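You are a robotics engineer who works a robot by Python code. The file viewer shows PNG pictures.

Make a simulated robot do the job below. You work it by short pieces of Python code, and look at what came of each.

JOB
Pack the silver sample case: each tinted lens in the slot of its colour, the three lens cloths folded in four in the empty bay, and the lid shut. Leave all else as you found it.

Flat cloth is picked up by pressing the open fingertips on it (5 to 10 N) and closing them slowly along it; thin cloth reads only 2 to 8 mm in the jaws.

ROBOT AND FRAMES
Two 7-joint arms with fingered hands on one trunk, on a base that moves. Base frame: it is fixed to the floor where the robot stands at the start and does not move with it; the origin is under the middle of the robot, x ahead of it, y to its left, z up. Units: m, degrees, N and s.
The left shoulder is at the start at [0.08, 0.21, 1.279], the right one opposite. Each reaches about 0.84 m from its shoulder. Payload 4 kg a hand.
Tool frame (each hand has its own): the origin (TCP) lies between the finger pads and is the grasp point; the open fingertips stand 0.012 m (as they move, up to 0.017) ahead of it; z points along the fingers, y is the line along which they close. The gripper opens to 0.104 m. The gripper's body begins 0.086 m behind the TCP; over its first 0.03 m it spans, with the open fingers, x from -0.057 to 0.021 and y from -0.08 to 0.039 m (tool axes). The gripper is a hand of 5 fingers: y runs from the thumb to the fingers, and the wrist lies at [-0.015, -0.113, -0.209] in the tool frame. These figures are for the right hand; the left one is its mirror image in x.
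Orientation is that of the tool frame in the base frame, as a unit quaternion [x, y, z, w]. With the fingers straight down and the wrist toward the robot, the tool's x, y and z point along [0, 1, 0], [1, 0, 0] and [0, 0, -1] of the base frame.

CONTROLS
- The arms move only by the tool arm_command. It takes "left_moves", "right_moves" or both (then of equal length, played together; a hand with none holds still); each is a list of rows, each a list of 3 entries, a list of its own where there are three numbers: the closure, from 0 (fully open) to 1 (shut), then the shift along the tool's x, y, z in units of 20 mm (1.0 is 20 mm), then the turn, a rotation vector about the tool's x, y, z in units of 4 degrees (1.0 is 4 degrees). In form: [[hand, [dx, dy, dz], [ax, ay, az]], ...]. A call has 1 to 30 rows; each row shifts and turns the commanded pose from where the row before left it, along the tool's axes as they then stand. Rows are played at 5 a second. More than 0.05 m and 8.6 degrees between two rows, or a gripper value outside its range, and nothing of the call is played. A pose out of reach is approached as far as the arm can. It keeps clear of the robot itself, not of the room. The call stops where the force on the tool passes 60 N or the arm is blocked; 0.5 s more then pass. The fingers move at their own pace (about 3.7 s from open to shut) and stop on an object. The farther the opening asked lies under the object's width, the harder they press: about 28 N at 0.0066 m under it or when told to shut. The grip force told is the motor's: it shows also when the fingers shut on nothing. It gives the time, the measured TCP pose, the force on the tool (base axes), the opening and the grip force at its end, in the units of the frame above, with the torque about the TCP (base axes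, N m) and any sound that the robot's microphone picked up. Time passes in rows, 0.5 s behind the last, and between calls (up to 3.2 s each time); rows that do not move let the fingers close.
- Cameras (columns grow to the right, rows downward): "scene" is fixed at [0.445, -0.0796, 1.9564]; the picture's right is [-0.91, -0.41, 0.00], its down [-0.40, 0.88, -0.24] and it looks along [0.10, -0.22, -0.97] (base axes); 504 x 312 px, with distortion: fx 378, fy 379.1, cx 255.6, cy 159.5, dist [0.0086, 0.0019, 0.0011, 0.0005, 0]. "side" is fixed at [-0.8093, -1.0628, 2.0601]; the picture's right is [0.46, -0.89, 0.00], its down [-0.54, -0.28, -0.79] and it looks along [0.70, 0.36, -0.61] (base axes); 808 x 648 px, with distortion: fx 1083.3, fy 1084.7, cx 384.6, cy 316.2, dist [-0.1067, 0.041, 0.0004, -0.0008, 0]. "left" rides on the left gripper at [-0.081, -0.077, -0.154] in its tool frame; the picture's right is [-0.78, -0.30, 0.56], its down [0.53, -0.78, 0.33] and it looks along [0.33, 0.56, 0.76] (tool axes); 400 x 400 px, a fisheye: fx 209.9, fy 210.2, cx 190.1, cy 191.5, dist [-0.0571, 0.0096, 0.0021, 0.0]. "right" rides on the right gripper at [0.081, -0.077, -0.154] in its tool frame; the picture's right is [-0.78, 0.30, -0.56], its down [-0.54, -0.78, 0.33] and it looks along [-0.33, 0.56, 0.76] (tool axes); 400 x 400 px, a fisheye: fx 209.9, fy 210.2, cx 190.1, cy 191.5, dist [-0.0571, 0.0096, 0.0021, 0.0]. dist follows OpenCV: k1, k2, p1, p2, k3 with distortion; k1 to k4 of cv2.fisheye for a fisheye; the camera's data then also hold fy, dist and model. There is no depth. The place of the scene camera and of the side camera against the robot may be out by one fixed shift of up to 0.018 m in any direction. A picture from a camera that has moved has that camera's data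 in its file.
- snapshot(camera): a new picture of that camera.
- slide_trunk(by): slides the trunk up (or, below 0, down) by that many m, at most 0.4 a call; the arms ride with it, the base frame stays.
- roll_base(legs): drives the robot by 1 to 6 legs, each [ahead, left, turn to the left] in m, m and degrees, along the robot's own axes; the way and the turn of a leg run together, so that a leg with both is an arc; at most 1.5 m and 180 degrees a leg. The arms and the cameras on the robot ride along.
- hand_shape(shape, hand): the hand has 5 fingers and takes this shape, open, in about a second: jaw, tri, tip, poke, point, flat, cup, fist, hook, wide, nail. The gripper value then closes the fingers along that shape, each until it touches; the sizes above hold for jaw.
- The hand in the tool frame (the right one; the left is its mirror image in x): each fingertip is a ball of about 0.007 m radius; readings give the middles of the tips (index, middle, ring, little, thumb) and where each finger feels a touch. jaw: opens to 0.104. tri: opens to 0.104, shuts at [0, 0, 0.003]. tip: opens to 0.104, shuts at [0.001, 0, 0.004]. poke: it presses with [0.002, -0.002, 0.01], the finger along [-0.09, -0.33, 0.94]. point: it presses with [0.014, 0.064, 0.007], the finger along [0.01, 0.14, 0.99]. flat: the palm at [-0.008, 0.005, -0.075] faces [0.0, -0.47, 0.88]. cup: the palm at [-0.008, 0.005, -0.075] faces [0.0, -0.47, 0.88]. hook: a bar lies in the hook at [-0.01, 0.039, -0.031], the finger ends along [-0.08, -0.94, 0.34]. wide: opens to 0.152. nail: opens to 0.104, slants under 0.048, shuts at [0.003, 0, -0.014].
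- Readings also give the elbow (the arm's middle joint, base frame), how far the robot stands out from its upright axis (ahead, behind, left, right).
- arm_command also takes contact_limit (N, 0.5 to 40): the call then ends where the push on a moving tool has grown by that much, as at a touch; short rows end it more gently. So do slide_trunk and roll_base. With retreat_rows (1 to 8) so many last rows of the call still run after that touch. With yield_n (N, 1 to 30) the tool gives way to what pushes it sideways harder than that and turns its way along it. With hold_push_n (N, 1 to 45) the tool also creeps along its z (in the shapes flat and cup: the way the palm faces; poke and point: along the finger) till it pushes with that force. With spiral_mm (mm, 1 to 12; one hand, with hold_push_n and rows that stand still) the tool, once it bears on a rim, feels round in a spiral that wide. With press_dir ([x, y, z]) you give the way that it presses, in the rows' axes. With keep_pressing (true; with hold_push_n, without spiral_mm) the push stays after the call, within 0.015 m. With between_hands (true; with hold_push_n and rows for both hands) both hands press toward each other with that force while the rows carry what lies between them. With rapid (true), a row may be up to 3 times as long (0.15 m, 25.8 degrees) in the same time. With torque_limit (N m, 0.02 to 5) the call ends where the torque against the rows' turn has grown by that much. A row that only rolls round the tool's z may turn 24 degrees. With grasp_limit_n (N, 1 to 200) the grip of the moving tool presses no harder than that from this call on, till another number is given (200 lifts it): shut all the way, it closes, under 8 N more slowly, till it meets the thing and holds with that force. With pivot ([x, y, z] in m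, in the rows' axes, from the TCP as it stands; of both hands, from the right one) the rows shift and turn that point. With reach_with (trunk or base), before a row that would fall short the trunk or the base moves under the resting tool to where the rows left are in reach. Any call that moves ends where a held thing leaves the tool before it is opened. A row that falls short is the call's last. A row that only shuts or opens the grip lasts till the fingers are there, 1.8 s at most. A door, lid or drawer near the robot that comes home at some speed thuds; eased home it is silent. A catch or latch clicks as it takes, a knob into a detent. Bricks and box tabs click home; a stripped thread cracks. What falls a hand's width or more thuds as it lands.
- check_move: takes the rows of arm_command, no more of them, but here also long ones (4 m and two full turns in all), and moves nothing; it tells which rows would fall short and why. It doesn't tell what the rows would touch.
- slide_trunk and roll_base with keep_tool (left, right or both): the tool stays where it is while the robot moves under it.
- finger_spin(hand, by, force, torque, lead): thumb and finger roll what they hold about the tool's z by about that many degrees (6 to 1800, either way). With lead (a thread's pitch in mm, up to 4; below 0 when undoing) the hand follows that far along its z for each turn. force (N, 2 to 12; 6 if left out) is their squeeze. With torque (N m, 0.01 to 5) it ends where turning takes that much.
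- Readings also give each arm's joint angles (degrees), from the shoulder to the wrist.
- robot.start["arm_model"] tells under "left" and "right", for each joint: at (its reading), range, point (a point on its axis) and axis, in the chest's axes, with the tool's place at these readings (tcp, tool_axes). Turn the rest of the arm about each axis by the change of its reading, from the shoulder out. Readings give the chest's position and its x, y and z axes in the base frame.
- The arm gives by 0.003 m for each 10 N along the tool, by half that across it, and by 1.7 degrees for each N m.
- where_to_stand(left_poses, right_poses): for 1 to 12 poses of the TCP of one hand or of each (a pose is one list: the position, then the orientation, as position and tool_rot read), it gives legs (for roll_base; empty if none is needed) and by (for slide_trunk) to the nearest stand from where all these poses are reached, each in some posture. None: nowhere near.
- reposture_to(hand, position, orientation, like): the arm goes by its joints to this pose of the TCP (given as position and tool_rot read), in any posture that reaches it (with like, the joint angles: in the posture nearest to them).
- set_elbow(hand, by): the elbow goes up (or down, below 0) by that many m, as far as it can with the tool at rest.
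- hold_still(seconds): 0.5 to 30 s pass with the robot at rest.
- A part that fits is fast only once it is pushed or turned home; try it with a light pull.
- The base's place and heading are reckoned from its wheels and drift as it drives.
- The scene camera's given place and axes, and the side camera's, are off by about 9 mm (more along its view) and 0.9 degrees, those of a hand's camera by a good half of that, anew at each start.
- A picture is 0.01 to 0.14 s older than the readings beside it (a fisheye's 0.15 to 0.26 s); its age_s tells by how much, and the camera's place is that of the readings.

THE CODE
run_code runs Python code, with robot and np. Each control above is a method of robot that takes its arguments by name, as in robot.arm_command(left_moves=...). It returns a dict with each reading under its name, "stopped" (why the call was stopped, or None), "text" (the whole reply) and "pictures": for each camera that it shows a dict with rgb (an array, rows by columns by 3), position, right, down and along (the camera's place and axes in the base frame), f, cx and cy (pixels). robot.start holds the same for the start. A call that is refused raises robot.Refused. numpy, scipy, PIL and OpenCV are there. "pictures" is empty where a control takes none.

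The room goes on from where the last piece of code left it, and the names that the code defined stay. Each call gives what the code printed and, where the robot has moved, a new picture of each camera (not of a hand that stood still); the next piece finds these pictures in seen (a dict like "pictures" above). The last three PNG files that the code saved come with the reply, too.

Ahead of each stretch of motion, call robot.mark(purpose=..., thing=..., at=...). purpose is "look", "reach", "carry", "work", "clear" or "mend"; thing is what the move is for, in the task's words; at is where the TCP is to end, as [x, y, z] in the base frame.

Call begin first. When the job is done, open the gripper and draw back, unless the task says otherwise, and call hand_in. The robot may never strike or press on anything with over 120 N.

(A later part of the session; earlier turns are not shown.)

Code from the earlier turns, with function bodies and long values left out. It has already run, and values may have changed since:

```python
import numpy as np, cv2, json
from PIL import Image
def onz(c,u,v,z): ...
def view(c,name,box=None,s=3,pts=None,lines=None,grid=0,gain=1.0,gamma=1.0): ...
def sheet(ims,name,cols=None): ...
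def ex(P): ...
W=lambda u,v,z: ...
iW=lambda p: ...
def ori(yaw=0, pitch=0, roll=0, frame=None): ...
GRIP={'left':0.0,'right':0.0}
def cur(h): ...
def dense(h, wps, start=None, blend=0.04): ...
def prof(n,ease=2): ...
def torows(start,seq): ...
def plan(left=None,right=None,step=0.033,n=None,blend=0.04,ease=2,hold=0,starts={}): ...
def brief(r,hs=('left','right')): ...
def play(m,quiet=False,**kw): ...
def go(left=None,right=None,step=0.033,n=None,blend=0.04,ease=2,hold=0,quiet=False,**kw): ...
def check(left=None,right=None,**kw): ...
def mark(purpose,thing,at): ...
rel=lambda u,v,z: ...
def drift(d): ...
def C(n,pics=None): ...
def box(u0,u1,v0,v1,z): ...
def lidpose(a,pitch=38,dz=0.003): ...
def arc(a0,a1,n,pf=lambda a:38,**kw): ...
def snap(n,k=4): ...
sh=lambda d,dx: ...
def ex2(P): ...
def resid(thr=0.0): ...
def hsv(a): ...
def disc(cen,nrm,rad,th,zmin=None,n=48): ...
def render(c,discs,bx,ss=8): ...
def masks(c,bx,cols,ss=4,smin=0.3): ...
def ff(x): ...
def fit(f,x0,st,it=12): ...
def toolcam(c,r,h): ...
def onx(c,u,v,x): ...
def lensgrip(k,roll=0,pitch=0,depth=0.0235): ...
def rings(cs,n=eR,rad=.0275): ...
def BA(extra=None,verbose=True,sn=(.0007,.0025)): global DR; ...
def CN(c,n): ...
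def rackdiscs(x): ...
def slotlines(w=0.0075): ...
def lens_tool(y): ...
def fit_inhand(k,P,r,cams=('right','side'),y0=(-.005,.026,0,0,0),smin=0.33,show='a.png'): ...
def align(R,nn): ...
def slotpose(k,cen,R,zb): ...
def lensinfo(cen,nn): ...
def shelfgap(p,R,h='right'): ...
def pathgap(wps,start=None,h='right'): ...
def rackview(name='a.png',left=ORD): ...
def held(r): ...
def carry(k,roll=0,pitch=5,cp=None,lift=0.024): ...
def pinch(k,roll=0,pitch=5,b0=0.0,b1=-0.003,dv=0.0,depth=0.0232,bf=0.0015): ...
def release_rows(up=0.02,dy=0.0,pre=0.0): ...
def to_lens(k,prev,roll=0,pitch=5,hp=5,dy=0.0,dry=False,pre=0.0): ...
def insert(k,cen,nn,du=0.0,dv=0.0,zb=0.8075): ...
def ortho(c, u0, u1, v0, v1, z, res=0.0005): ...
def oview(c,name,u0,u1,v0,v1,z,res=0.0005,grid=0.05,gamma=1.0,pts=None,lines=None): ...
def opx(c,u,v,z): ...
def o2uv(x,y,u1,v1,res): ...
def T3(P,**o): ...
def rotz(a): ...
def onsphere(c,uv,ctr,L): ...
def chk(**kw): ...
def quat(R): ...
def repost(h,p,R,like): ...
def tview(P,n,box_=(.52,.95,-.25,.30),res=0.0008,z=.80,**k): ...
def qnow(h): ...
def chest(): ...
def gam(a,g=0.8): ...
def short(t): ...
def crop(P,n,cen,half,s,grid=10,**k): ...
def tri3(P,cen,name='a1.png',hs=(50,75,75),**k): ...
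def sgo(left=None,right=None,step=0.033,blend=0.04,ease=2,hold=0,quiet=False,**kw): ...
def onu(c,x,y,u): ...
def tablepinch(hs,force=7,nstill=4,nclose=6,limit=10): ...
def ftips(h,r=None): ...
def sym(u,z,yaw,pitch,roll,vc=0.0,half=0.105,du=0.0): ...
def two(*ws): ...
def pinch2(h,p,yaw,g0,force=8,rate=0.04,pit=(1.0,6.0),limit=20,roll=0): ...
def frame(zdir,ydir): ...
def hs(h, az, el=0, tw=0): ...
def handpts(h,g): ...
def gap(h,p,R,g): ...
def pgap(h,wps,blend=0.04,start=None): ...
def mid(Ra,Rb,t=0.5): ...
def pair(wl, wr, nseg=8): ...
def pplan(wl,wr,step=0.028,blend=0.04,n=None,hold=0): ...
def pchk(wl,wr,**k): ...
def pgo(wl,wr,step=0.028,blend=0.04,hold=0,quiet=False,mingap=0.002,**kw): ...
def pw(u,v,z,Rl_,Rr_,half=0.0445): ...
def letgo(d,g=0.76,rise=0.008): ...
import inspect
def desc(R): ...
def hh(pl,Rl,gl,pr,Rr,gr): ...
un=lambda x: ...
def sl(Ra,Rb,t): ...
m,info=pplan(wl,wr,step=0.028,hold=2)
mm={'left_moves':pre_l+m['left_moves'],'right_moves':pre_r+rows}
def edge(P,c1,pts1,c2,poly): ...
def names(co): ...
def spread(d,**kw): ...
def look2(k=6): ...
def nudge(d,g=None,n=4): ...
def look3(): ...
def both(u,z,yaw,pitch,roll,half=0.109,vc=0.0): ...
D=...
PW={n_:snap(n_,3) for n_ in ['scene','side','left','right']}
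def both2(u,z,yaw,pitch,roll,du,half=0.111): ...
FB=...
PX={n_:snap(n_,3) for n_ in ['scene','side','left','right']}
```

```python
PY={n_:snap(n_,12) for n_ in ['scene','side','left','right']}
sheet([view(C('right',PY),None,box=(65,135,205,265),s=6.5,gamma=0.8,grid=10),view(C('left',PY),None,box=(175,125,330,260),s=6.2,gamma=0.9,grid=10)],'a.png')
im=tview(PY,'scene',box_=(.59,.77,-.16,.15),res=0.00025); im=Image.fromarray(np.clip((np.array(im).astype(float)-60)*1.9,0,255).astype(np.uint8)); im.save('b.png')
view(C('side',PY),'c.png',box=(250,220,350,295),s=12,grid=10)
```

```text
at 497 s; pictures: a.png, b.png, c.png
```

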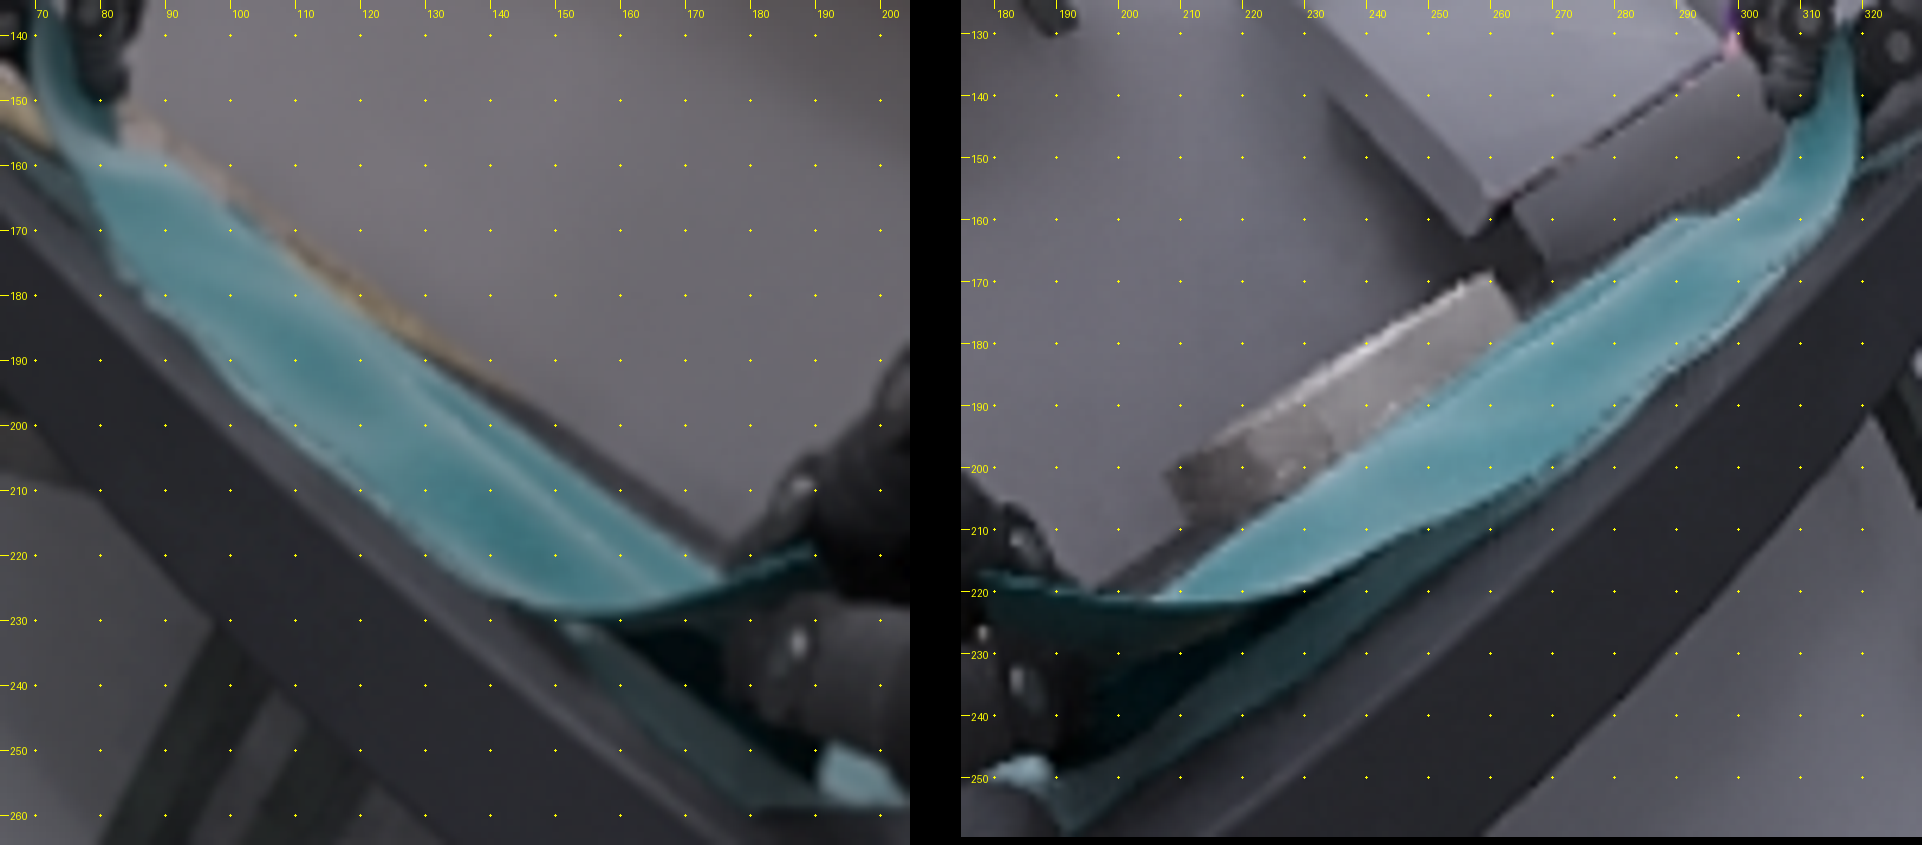

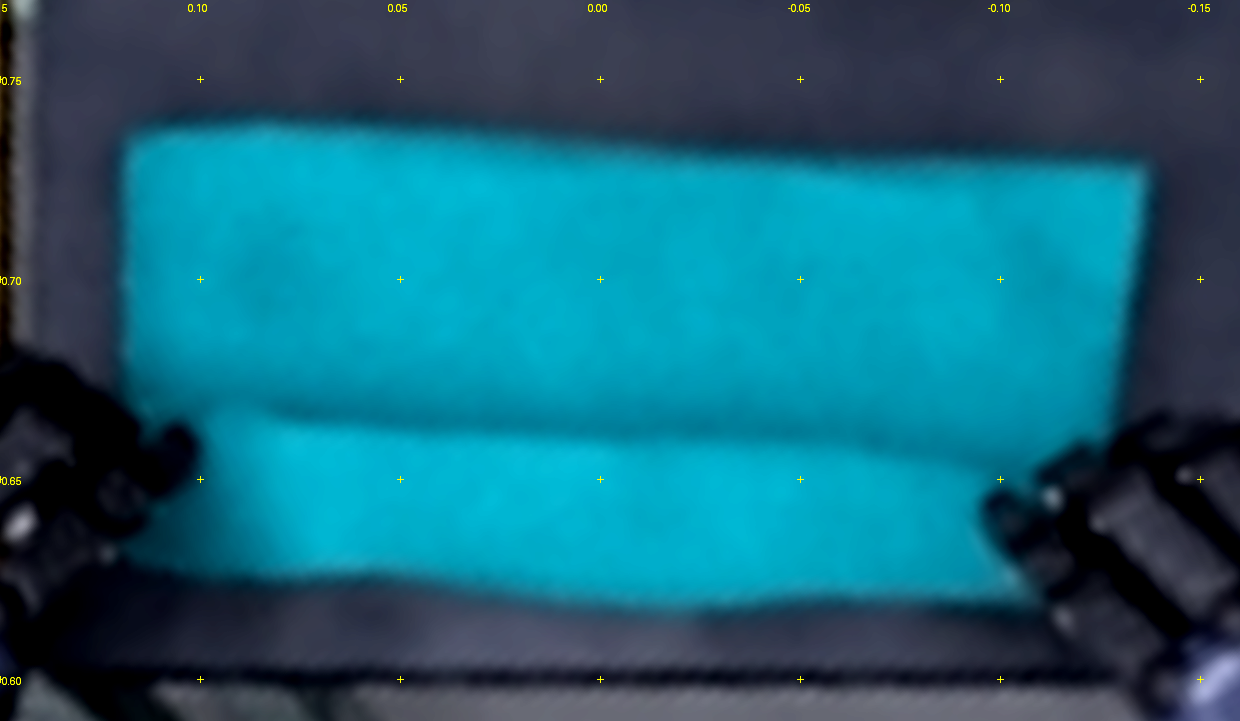

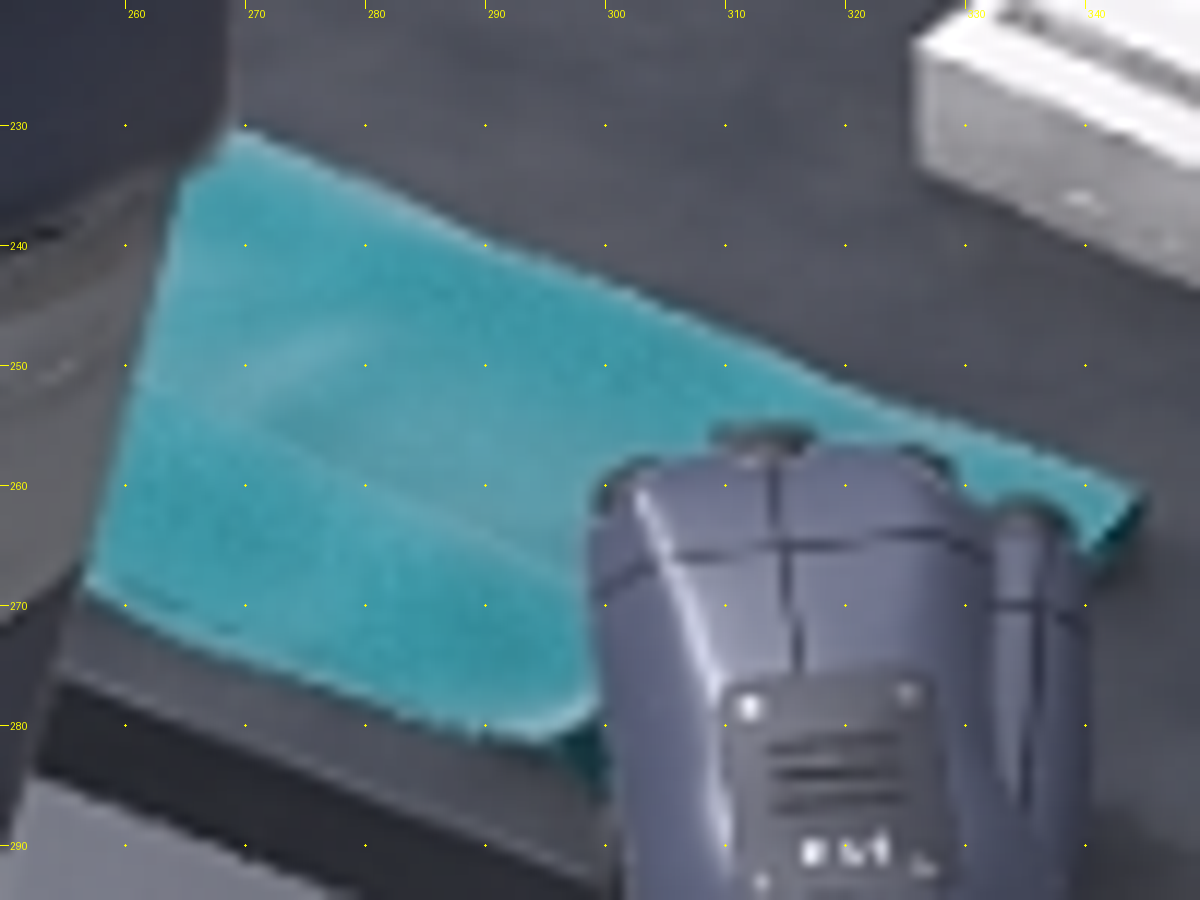

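```python
cr=C('right',PY); cl=C('left',PY); cs=C('side',PY)
print('crest',[np.round(onu(cr,*q_,0.655),4) for q_ in [(162,224),(150,213),(137,200),(125,189)]])
print('far',[np.round(onu(cr,*q_,0.724),4) for q_ in [(174,222),(160,212),(146,201),(133,191)]])
print('crestL',[np.round(onu(cl,*q_,0.657),4) for q_ in [(210,219),(230,205),(250,190),(275,172)]])
print('side crest',[np.round(onu(cs,*q_,0.657),4) for q_ in [(265,254),(280,261),(295,268)]])
print('bottom corners',np.round(iW(onz(cr,180,258,0.801)),4),np.round(iW(onz(cl,192,259,0.801)),4),T3(PY,left=(329,147),right=(180,258)))
print('front edge',[np.round(iW(onz(cs,*q_,0.804)),4) for q_ in [(258,269),(270,274),(285,279.5)]])
```

```text
crest [array([ 0.655 , -0.0785,  0.8106]), array([ 0.655 , -0.0596,  0.8125]), array([ 0.655 , -0.0367,  0.8155]), array([ 0.655 , -0.014 ,  0.8173])]
far [array([ 0.724 , -0.0645,  0.8127]), array([ 0.724 , -0.0384,  0.8128]), array([ 0.724 , -0.0094,  0.8139]), array([0.724 , 0.0199, 0.8145])]
crestL [array([0.657 , 0.082 , 0.8191]), array([0.657 , 0.055 , 0.8189]), array([0.657 , 0.0236, 0.819 ]), array([ 0.657 , -0.024 ,  0.8179])]
side crest [array([0.657 , 0.0127, 0.8112]), array([ 0.657 , -0.0243,  0.8077]), array([ 0.657 , -0.0609,  0.8042])]
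bottom corners [ 0.6188 -0.1231  0.801 ] [0.6407 0.1223 0.801 ] (array([ 0.6244, -0.1219,  0.7997]), array([0., 0.]))
front edge [array([0.6159, 0.0001, 0.804 ]), array([ 0.6148, -0.0303,  0.804 ]), array([ 0.6155, -0.0663,  0.804 ])]
at 497 s; pictures: none, as the robot has not moved
```

```python
pl,Rl=cur('left'); pr,Rr=cur('right')
def rel_rows(p,R): return [(p+R[:,1]*s_,R,g_) for s_,g_ in ((0.001,0.92),(0.004,0.86),(0.008,0.81),(0.011,0.78))]
sl_,sr_=rel_rows(pl,Rl),rel_rows(pr,Rr)
wl=[(sl_[-1][0]+W(-0.024,0.02,0.004),Rl,0.74),(W(0.605,0.17,0.885),ori(-42,48,-4),0.6),(W(0.60,0.225,0.95),ori(-45,32,-10),0.4)]
wr=[(sr_[-1][0]+W(-0.024,-0.02,0.004),Rr,0.74),(W(0.615,-0.125,0.885),ori(50,42,0),0.6),(W(0.66,-0.045,0.895),ori(75,15,0),0.4),(W(0.68,-0.008,0.862),ori(87,1.4,0),0.3)]
st={'left':(sl_[-1][0],Rl,0.78),'right':(sr_[-1][0],Rr,0.78)}
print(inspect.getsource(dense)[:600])
m=plan(left=wl,right=wr,step=0.026,blend=0.03,starts=st)
mm={'left_moves':torows((pl,Rl),sl_)+m['left_moves'],'right_moves':torows((pr,Rr),sr_)+m['right_moves']}
print(len(mm['left_moves']),robot.check_move(**mm)['text'][:120],pgap('left',wl,0.03,st['left']),pgap('right',wr,0.03,st['right']))
```

```text
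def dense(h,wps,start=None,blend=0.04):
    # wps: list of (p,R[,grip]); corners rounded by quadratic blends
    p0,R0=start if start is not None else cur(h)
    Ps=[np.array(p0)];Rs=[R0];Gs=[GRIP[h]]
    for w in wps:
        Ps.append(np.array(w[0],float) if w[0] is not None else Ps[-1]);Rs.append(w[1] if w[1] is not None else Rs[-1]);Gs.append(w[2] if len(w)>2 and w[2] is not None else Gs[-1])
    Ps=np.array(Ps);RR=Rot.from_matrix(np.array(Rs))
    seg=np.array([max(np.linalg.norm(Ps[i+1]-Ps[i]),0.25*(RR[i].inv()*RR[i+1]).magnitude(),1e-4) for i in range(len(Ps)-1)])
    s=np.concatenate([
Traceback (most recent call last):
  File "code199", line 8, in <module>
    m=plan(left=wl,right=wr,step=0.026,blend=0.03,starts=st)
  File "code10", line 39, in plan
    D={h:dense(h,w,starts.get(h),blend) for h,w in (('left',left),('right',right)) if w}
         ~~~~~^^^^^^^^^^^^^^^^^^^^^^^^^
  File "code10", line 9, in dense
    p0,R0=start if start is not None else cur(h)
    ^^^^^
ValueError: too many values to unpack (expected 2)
at 497 s; pictures: none, as the robot has not moved
```

```python
st={'left':(sl_[-1][0],Rl),'right':(sr_[-1][0],Rr)}
G0=dict(GRIP); GRIP['left']=GRIP['right']=0.78
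m=plan(left=wl,right=wr,step=0.026,blend=0.03,starts=st)
print(pgap('left',wl,0.03,st['left']),pgap('right',wr,0.03,st['right']))
GRIP.update(G0)
mm={'left_moves':torows((pl,Rl),sl_)+m['left_moves'],'right_moves':torows((pr,Rr),sr_)+m['right_moves']}
t=robot.check_move(**mm)['text'][:300]; print(len(mm['left_moves']),t[:200])
if 'every row is in reach' in t:
    mark('reach','middle of the halved teal lens cloth',W(0.68,-0.008,0.819))
    r=play(mm)
    PZ={n_:snap(n_,5) for n_ in ['scene','side','left','right']}
    sheet([tview(PZ,n_,box_=(.56,.80,-.17,.17),res=0.00055,z=0.805) for n_ in ('scene','left','right')],'b.png')
    sheet([view(C('right',PZ),None,s=2.2,gamma=0.7),view(C('left',PZ),None,s=2.2,gamma=0.8)],'a.png')
```

```text
(0.01, 'table', 17, np.float64(0.0)) (0.0086, 'table', 17, np.float64(0.0))
20 every row is in reach
left fingertips at the last pose, as now bent (base frame): [[0.615, 0.17, 0.949], [0.622, 0.185, 0.945], [0.638, 0.193, 0.946], [0.648, 0.207, 0.954], [0.614, 0.179, 0.945]]
rig
L uvz [0.5997 0.2262 0.9496] F [-1.1 -3.4 -0.1] w 0.0609 gf 0.0 q [  79   13  -36   91   79 -100  -72] el [0.27 0.21 0.98] 
R uvz [ 0.6802 -0.0082  0.8615] F [ 0.  -0.6  0.6] w 0.0728 gf 0.1 q [-12  31  -9  67  40 -81 -67] el [ 0.41 -0.23  1.01] 
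 t 503.0 stopped: None {"left joints allow a turn about the tool's z of": [130.0, -140.0], "right joints allow a turn about the tool's z of": [200.0, -70.0]}
at 503 s; pictures: scene, right, left, side, b.png, a.png
```

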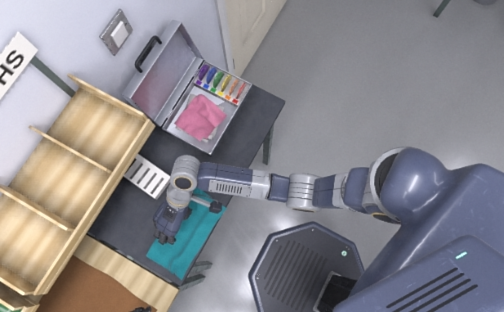

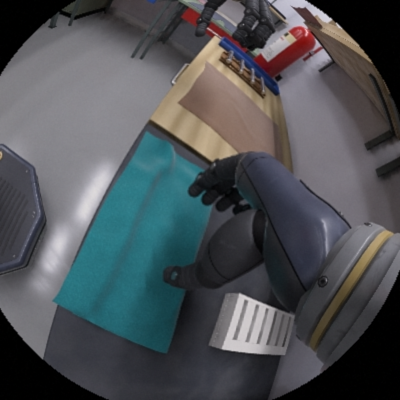

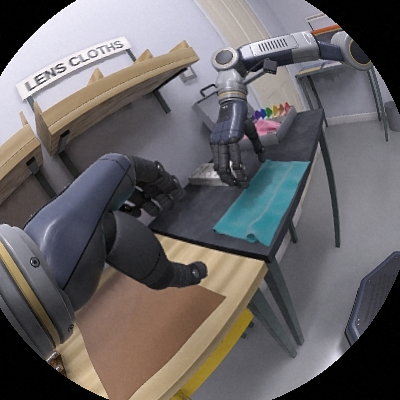

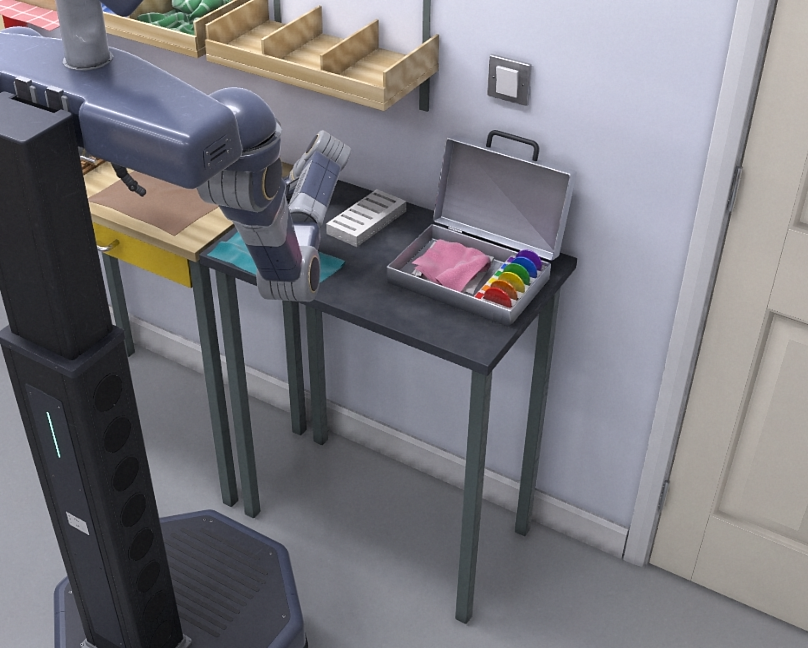

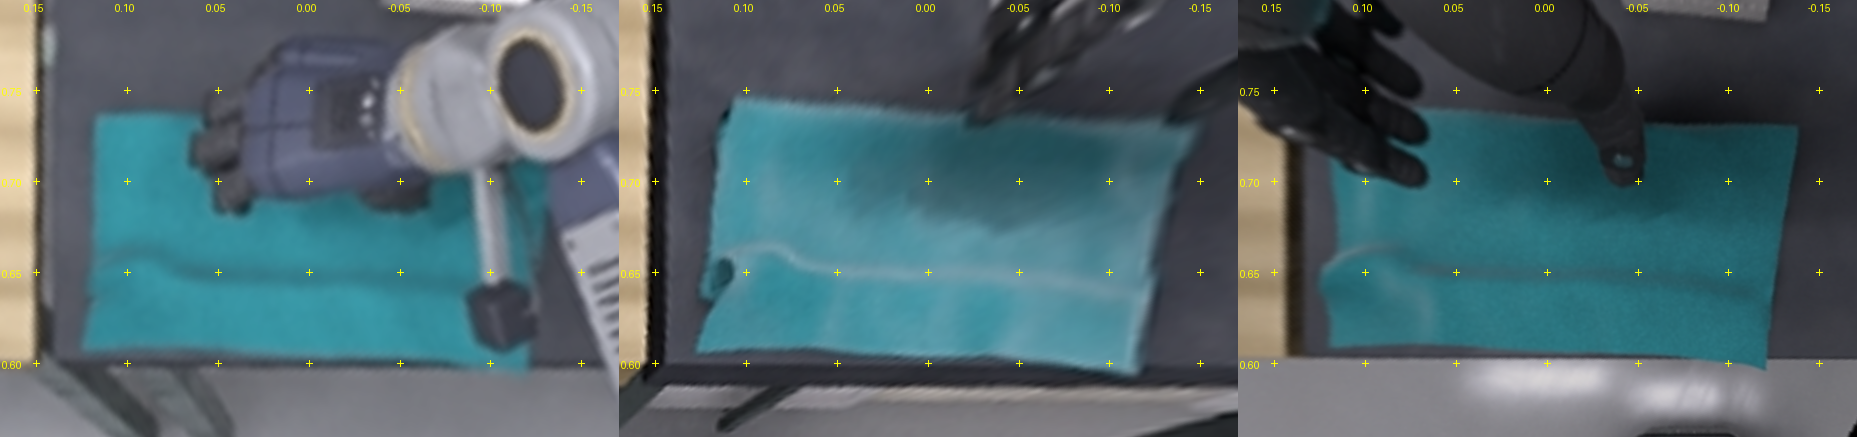

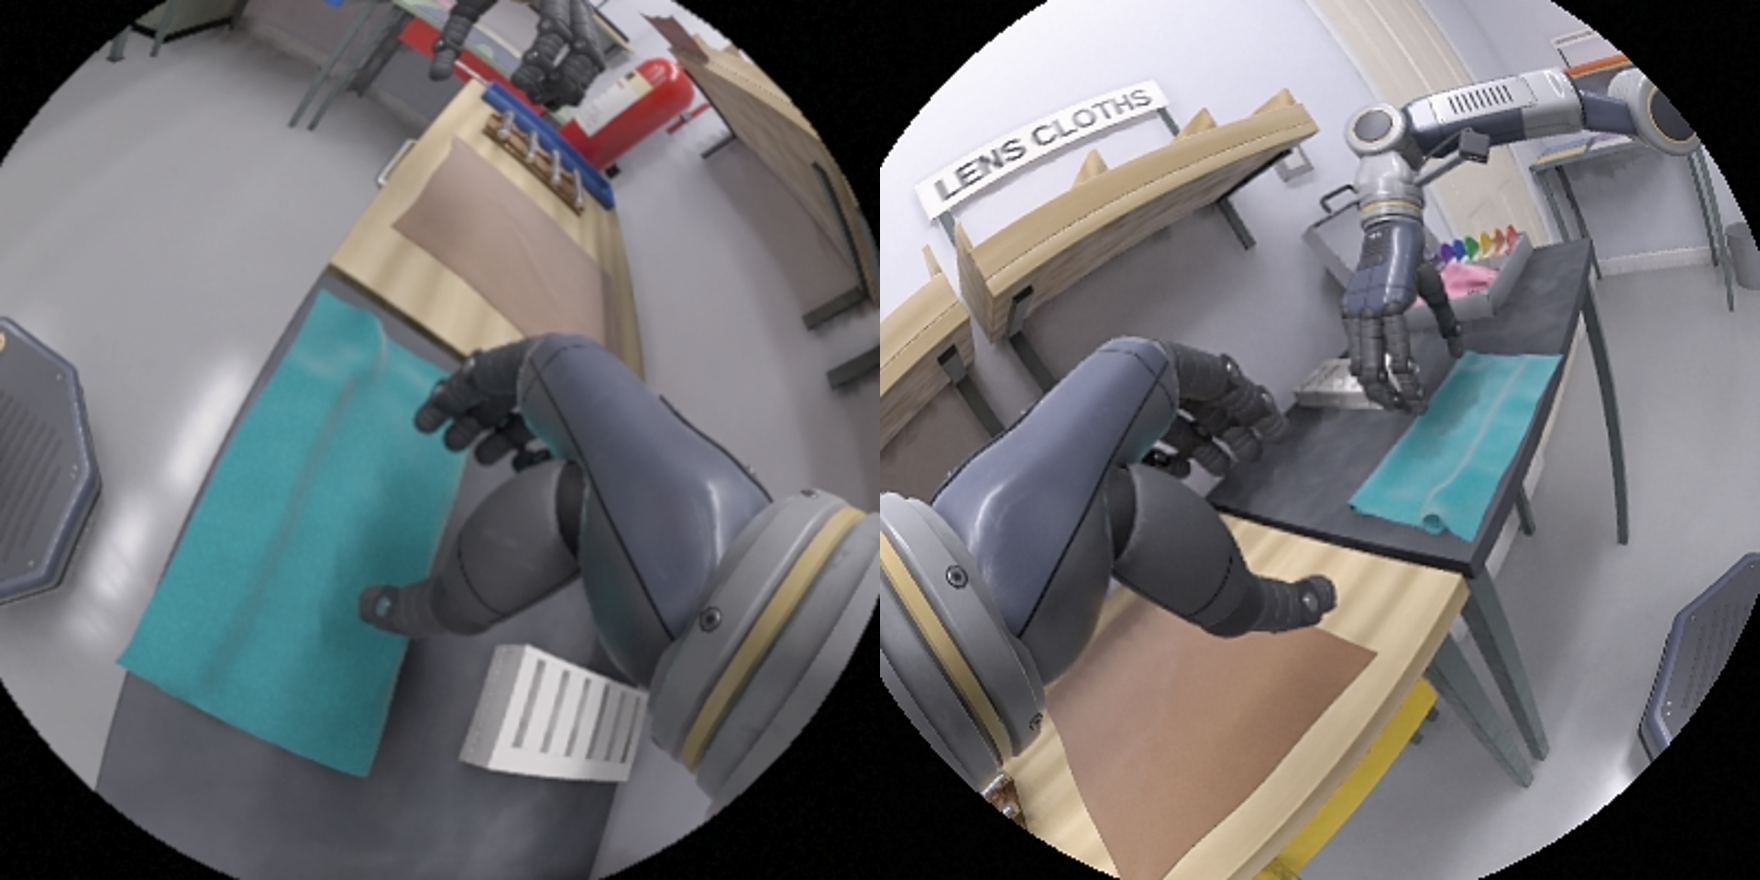

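```python
PZ={n_:snap(n_,14) for n_ in ['scene','side','left','right']}
view(C('left',PZ),'a.png',box=(205,205,290,260),s=18,grid=5,gamma=0.9)
sheet([view(C('right',PZ),None,box=(45,265,185,365),s=7,grid=10,gamma=0.7),view(C('right',PZ),None,box=(125,120,215,200),s=9,grid=10,gamma=0.7)],'b.png')
im=tview(PZ,'scene',box_=(.58,.76,-.16,.15),res=0.00025,z=0.804); im=Image.fromarray(np.clip((np.array(im).astype(float)-50)*1.7,0,255).astype(np.uint8)); im.save('c.png')
```

```text
at 503 s; pictures: a.png, b.png, c.png
```

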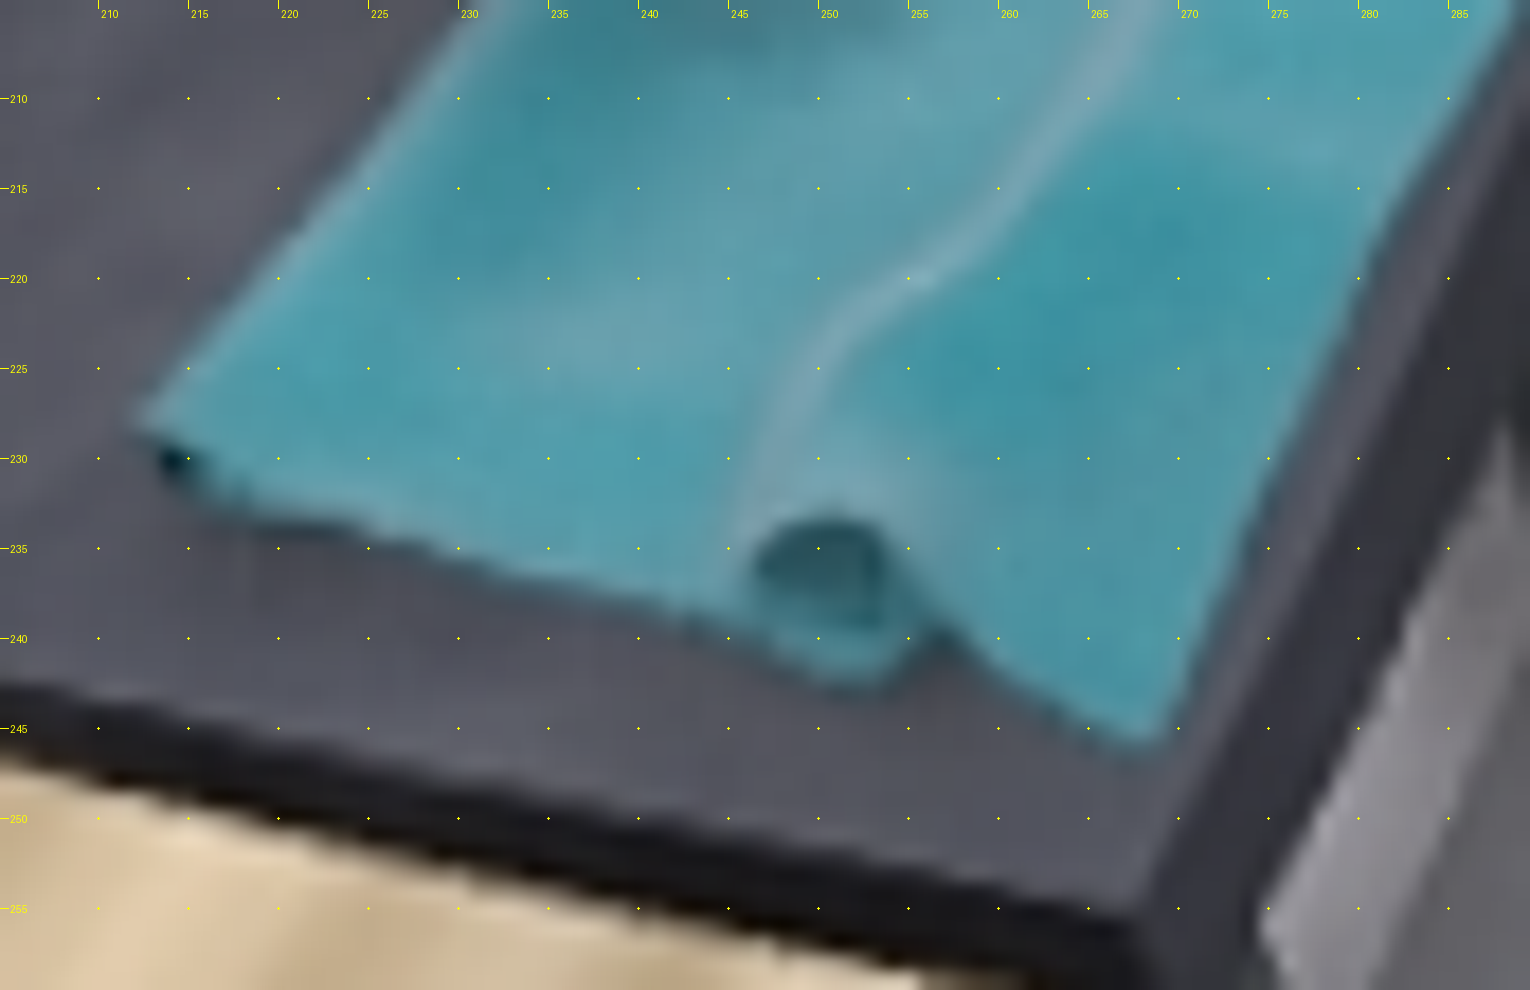

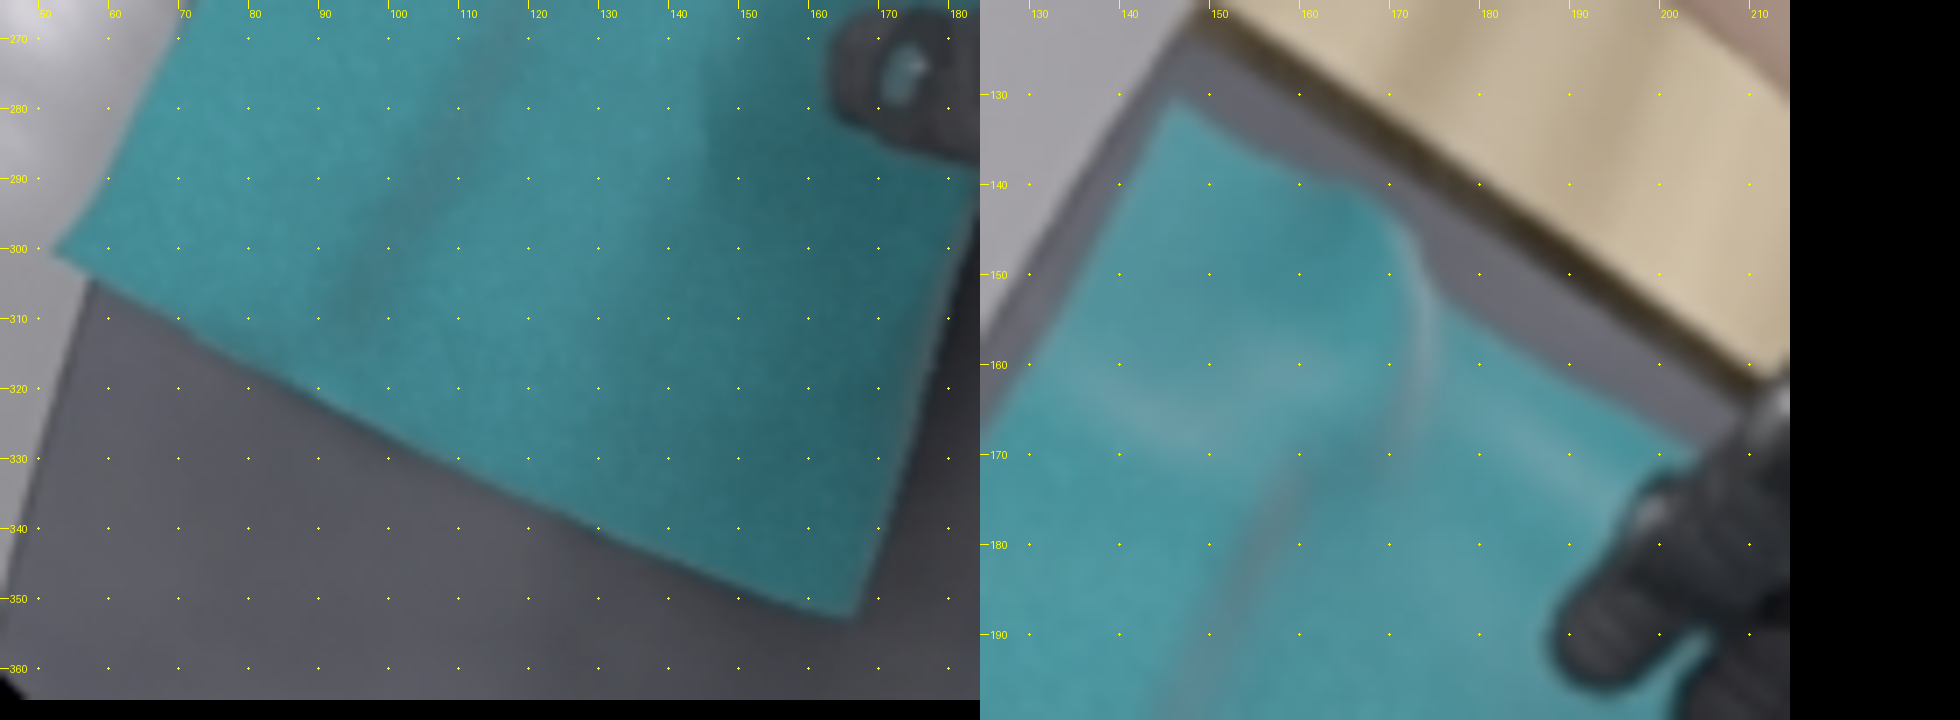

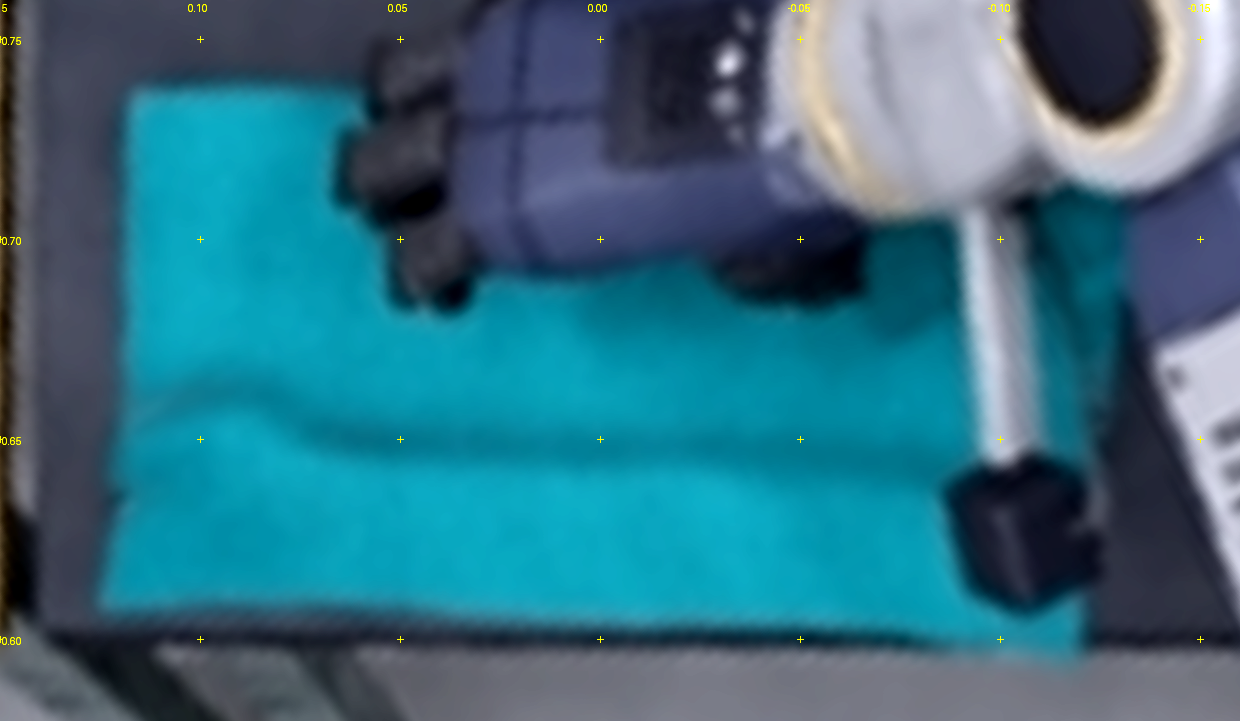

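```python
mark('mend','uneven first fold of the teal lens cloth',W(0.65,-0.006,0.813))
r=go(right=[(W(0.675,-0.006,0.835),ori(87,1.2,0),0.16),(W(0.675,-0.006,0.8175),ori(87,1.2,0),0.14)],step=0.014)
p0,R0=cur('right'); print(ftips('right') if 'ftips' in globals() else '')
R1=ori(89.5,1.2,0); N=6
seq=[(p0+W(-0.025,0,0)*t_,sl(ori(87,1.2,0),R1,t_),0.14) for t_ in prof(N,2)]
rows=[[0.14,[0,0,0],[0,0,0]]]*5+torows((p0,ori(87,1.2,0)),seq)+[[0.14,[0,0,0],[0,0,0]]]
r=play({'right_moves':rows},hold_push_n=6)
P40={n_:snap(n_,4) for n_ in ['scene','left','right']}
sheet([tview(P40,n_,box_=(.55,.79,-.17,.17),res=0.00055,z=0.803) for n_ in ('scene','left','right')],'b.png')
```

```text
R uvz [ 0.6746 -0.0056  0.8186] F [0.5 0.9 2.4] w 0.0894 gf 0.0 q [-13  29  -9  61  40 -75 -71] el [ 0.4  -0.23  1.01] 
 t 504.7 stopped: None {"right joints allow a turn about the tool's z of": [190.0, -60.0]}
[[6, 51, 4], [-12, 50, 4], [0, -53, 3]]
R uvz [ 0.651  -0.0055  0.8115] F [1.3 2.  6.8] w 0.0894 gf 0.2 q [-13  25 -10  65  40 -76 -72] el [ 0.39 -0.24  1.  ] 
 t 507.4 stopped: None {"right joints allow a turn about the tool's z of": [200.0, -70.0]}
at 507 s; pictures: scene, right, side, b.png
```

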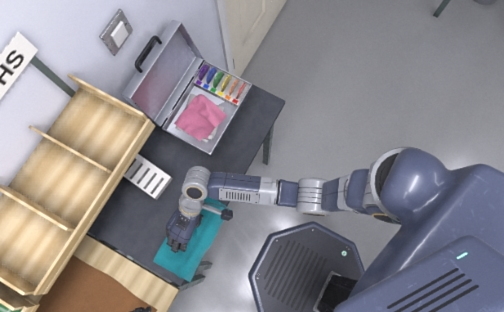

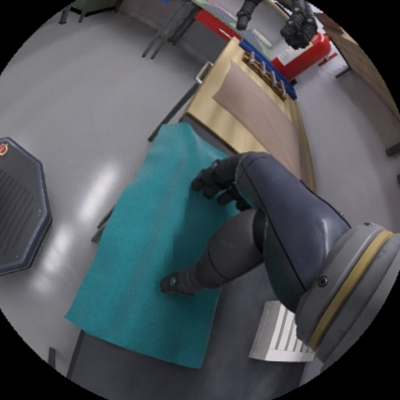

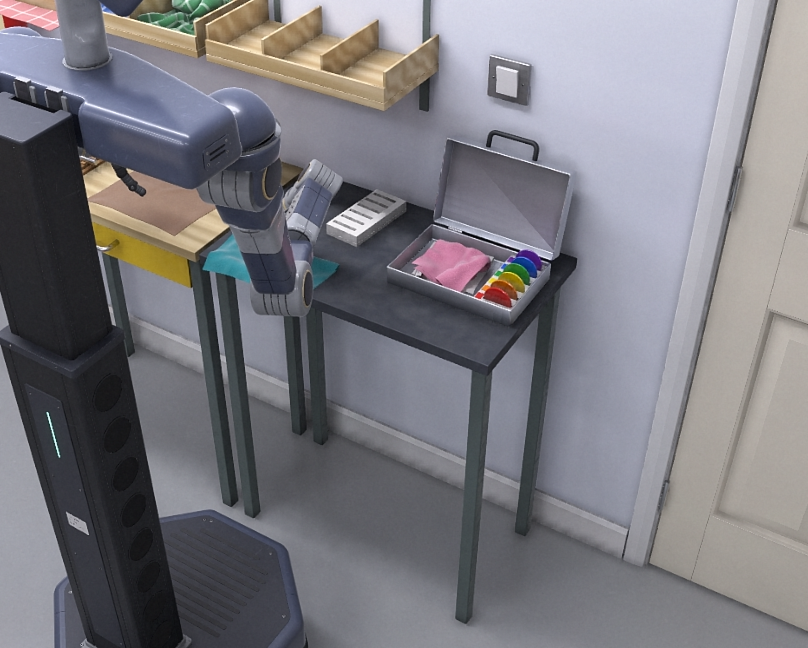

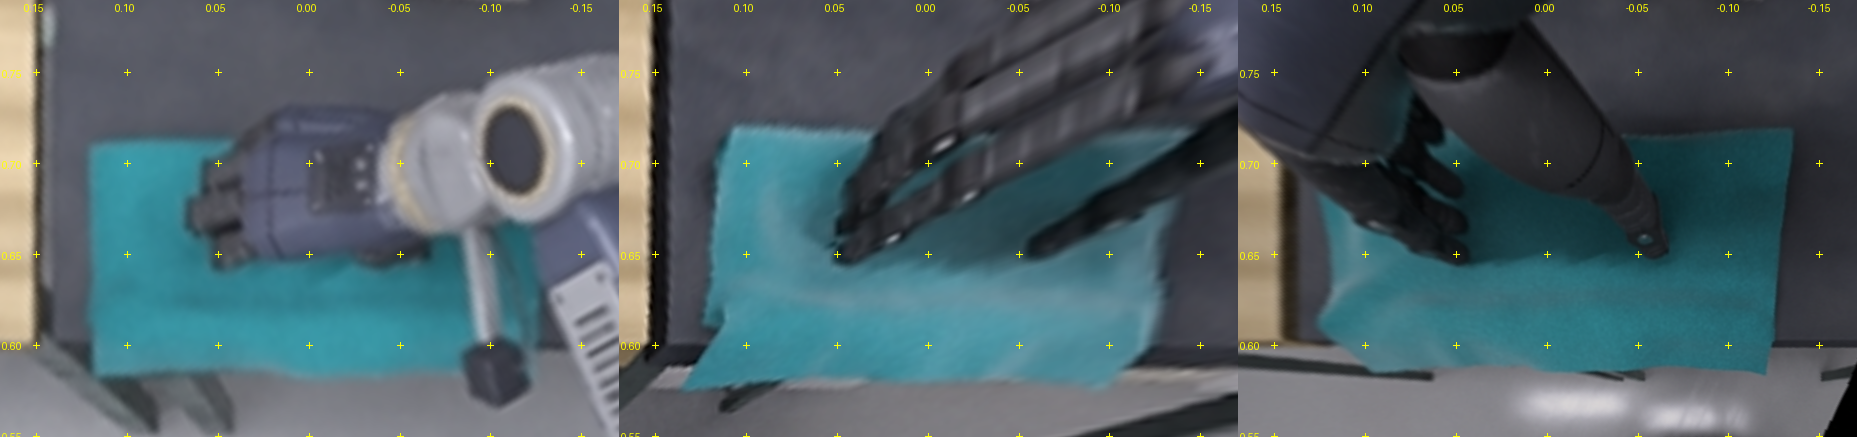

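```python
P40={n_:snap(n_,12) for n_ in ['scene','side','left','right']}
sheet([view(C('left',P40),None,box=(215,150,330,275),s=7,grid=10,gamma=0.9),view(C('right',P40),None,box=(50,110,230,375),s=3.3,grid=10,gamma=0.7)],'a.png')
sheet([view(C('side',P40),None,box=(195,230,345,300),s=7,grid=10),view(C('scene',P40),None,box=(145,190,240,290),s=7,grid=10)],'b.png')
```

```text
at 507 s; pictures: a.png
```

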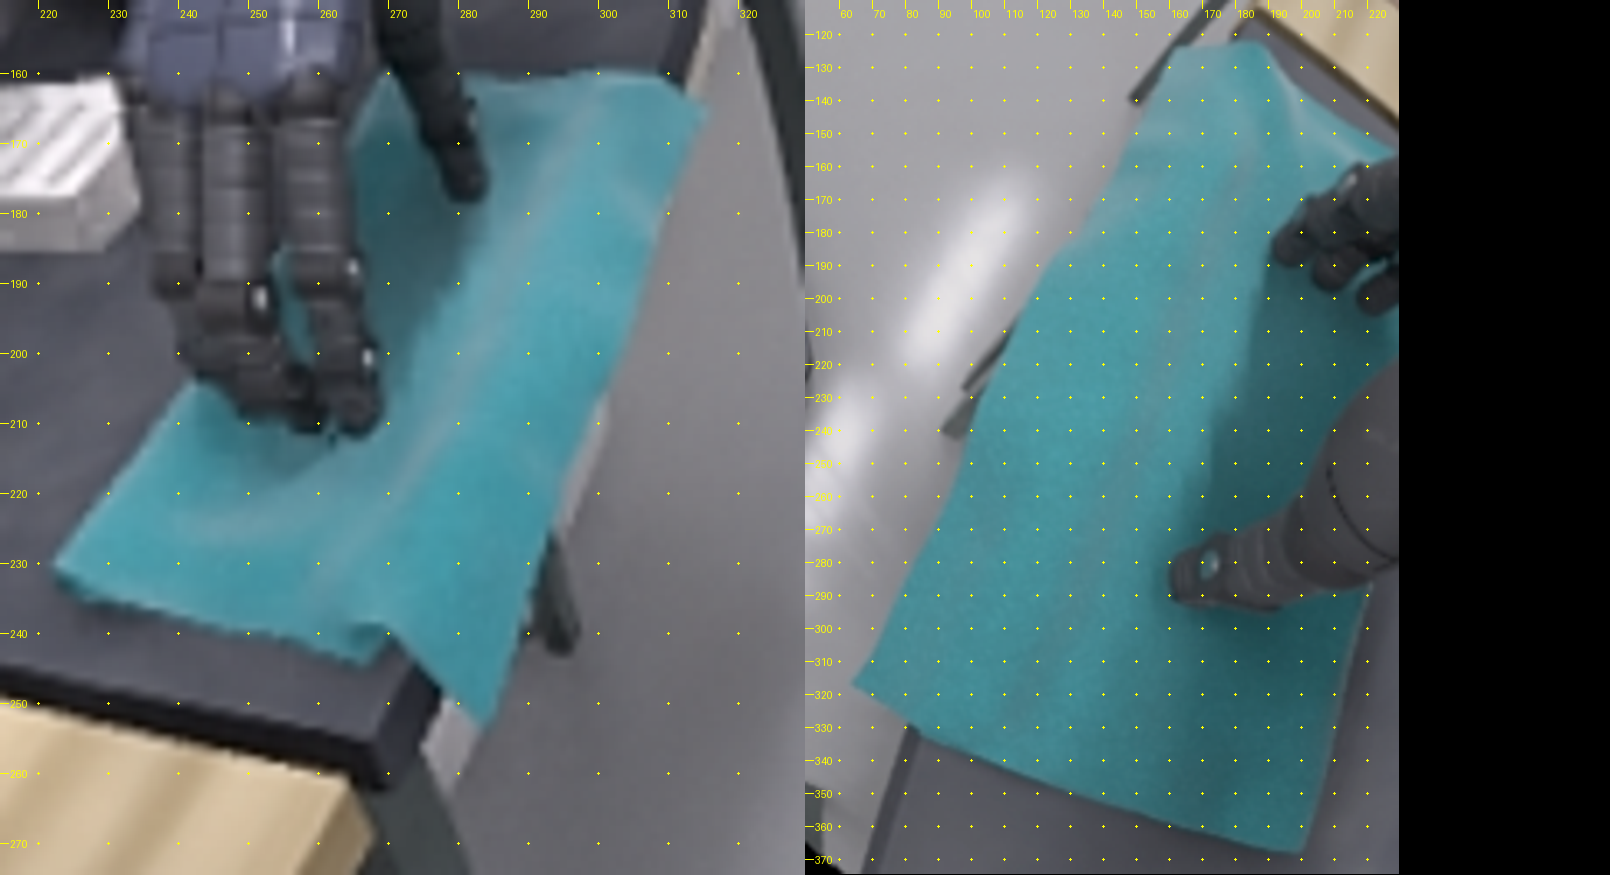

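```python
cl,cr=C('left',P40),C('right',P40)
print('topL',T3(P40,left=(283.5,254),right=(161,124)),'topR',T3(P40,left=(315.5,165),right=(63.5,317)))
print('botL',iW(onz(cl,266.5,244.5,0.801)),'botR?',iW(onz(cr,85,333,0.801)),iW(onz(cr,90,335,0.801)))
print('fold L',iW(onz(cl,222,230.5,0.807)),'fold R',iW(onz(cr,200,367.5,0.807)))
print('edge',iW(onz(cr,83,332,0.798)),iW(onz(cl,268,256,0.798)))
```

```text
topL (array([0.5872, 0.1216, 0.7792]), array([0.0009, 0.0009])) topR (array([ 0.5853, -0.1235,  0.787 ]), array([0.0001, 0.0001]))
botL [0.6138 0.1228 0.801 ] botR? [ 0.6037 -0.1258  0.801 ] [ 0.6079 -0.1258  0.801 ]
fold L [0.7155 0.111  0.807 ] fold R [ 0.7158 -0.133   0.807 ]
edge [ 0.6025 -0.1264  0.798 ] [0.6026 0.1418 0.798 ]
at 507 s; pictures: none, as the robot has not moved
```

```python
RoL,RoR=ori(-40,72,0),ori(40,72,0)
wl=[(W(0.575,0.18,0.885),ori(-42,55,-4),0.5),(W(0.562,0.138,0.81),RoL,0.55),(W(0.572,0.126,0.790),RoL,0.55),(W(0.597,0.105,0.790),RoL,0.55)]
wr=[(W(0.648,-0.01,0.85),ori(87,5,0),0.2),(W(0.595,-0.09,0.875),ori(60,42,0),0.45),(W(0.562,-0.138,0.815),RoR,0.55),(W(0.572,-0.128,0.792),RoR,0.55),(W(0.597,-0.107,0.792),RoR,0.55)]
print(pgap('left',wl,0.02),pgap('right',wr[:],0.02),gap('right',*wr[-1]),gap('left',*wl[-1]))
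print(chk(left=wl,right=wr,step=0.026,blend=0.02))
```

```text
(0.0066, 'table', 16, np.float64(1.0)) (0.0025, 'table', 16, np.float64(0.0)) (0.0051, 'table', 16) (0.0066, 'table', 16)
20 rows: every row is in reach
at 507 s; pictures: scene, side
```

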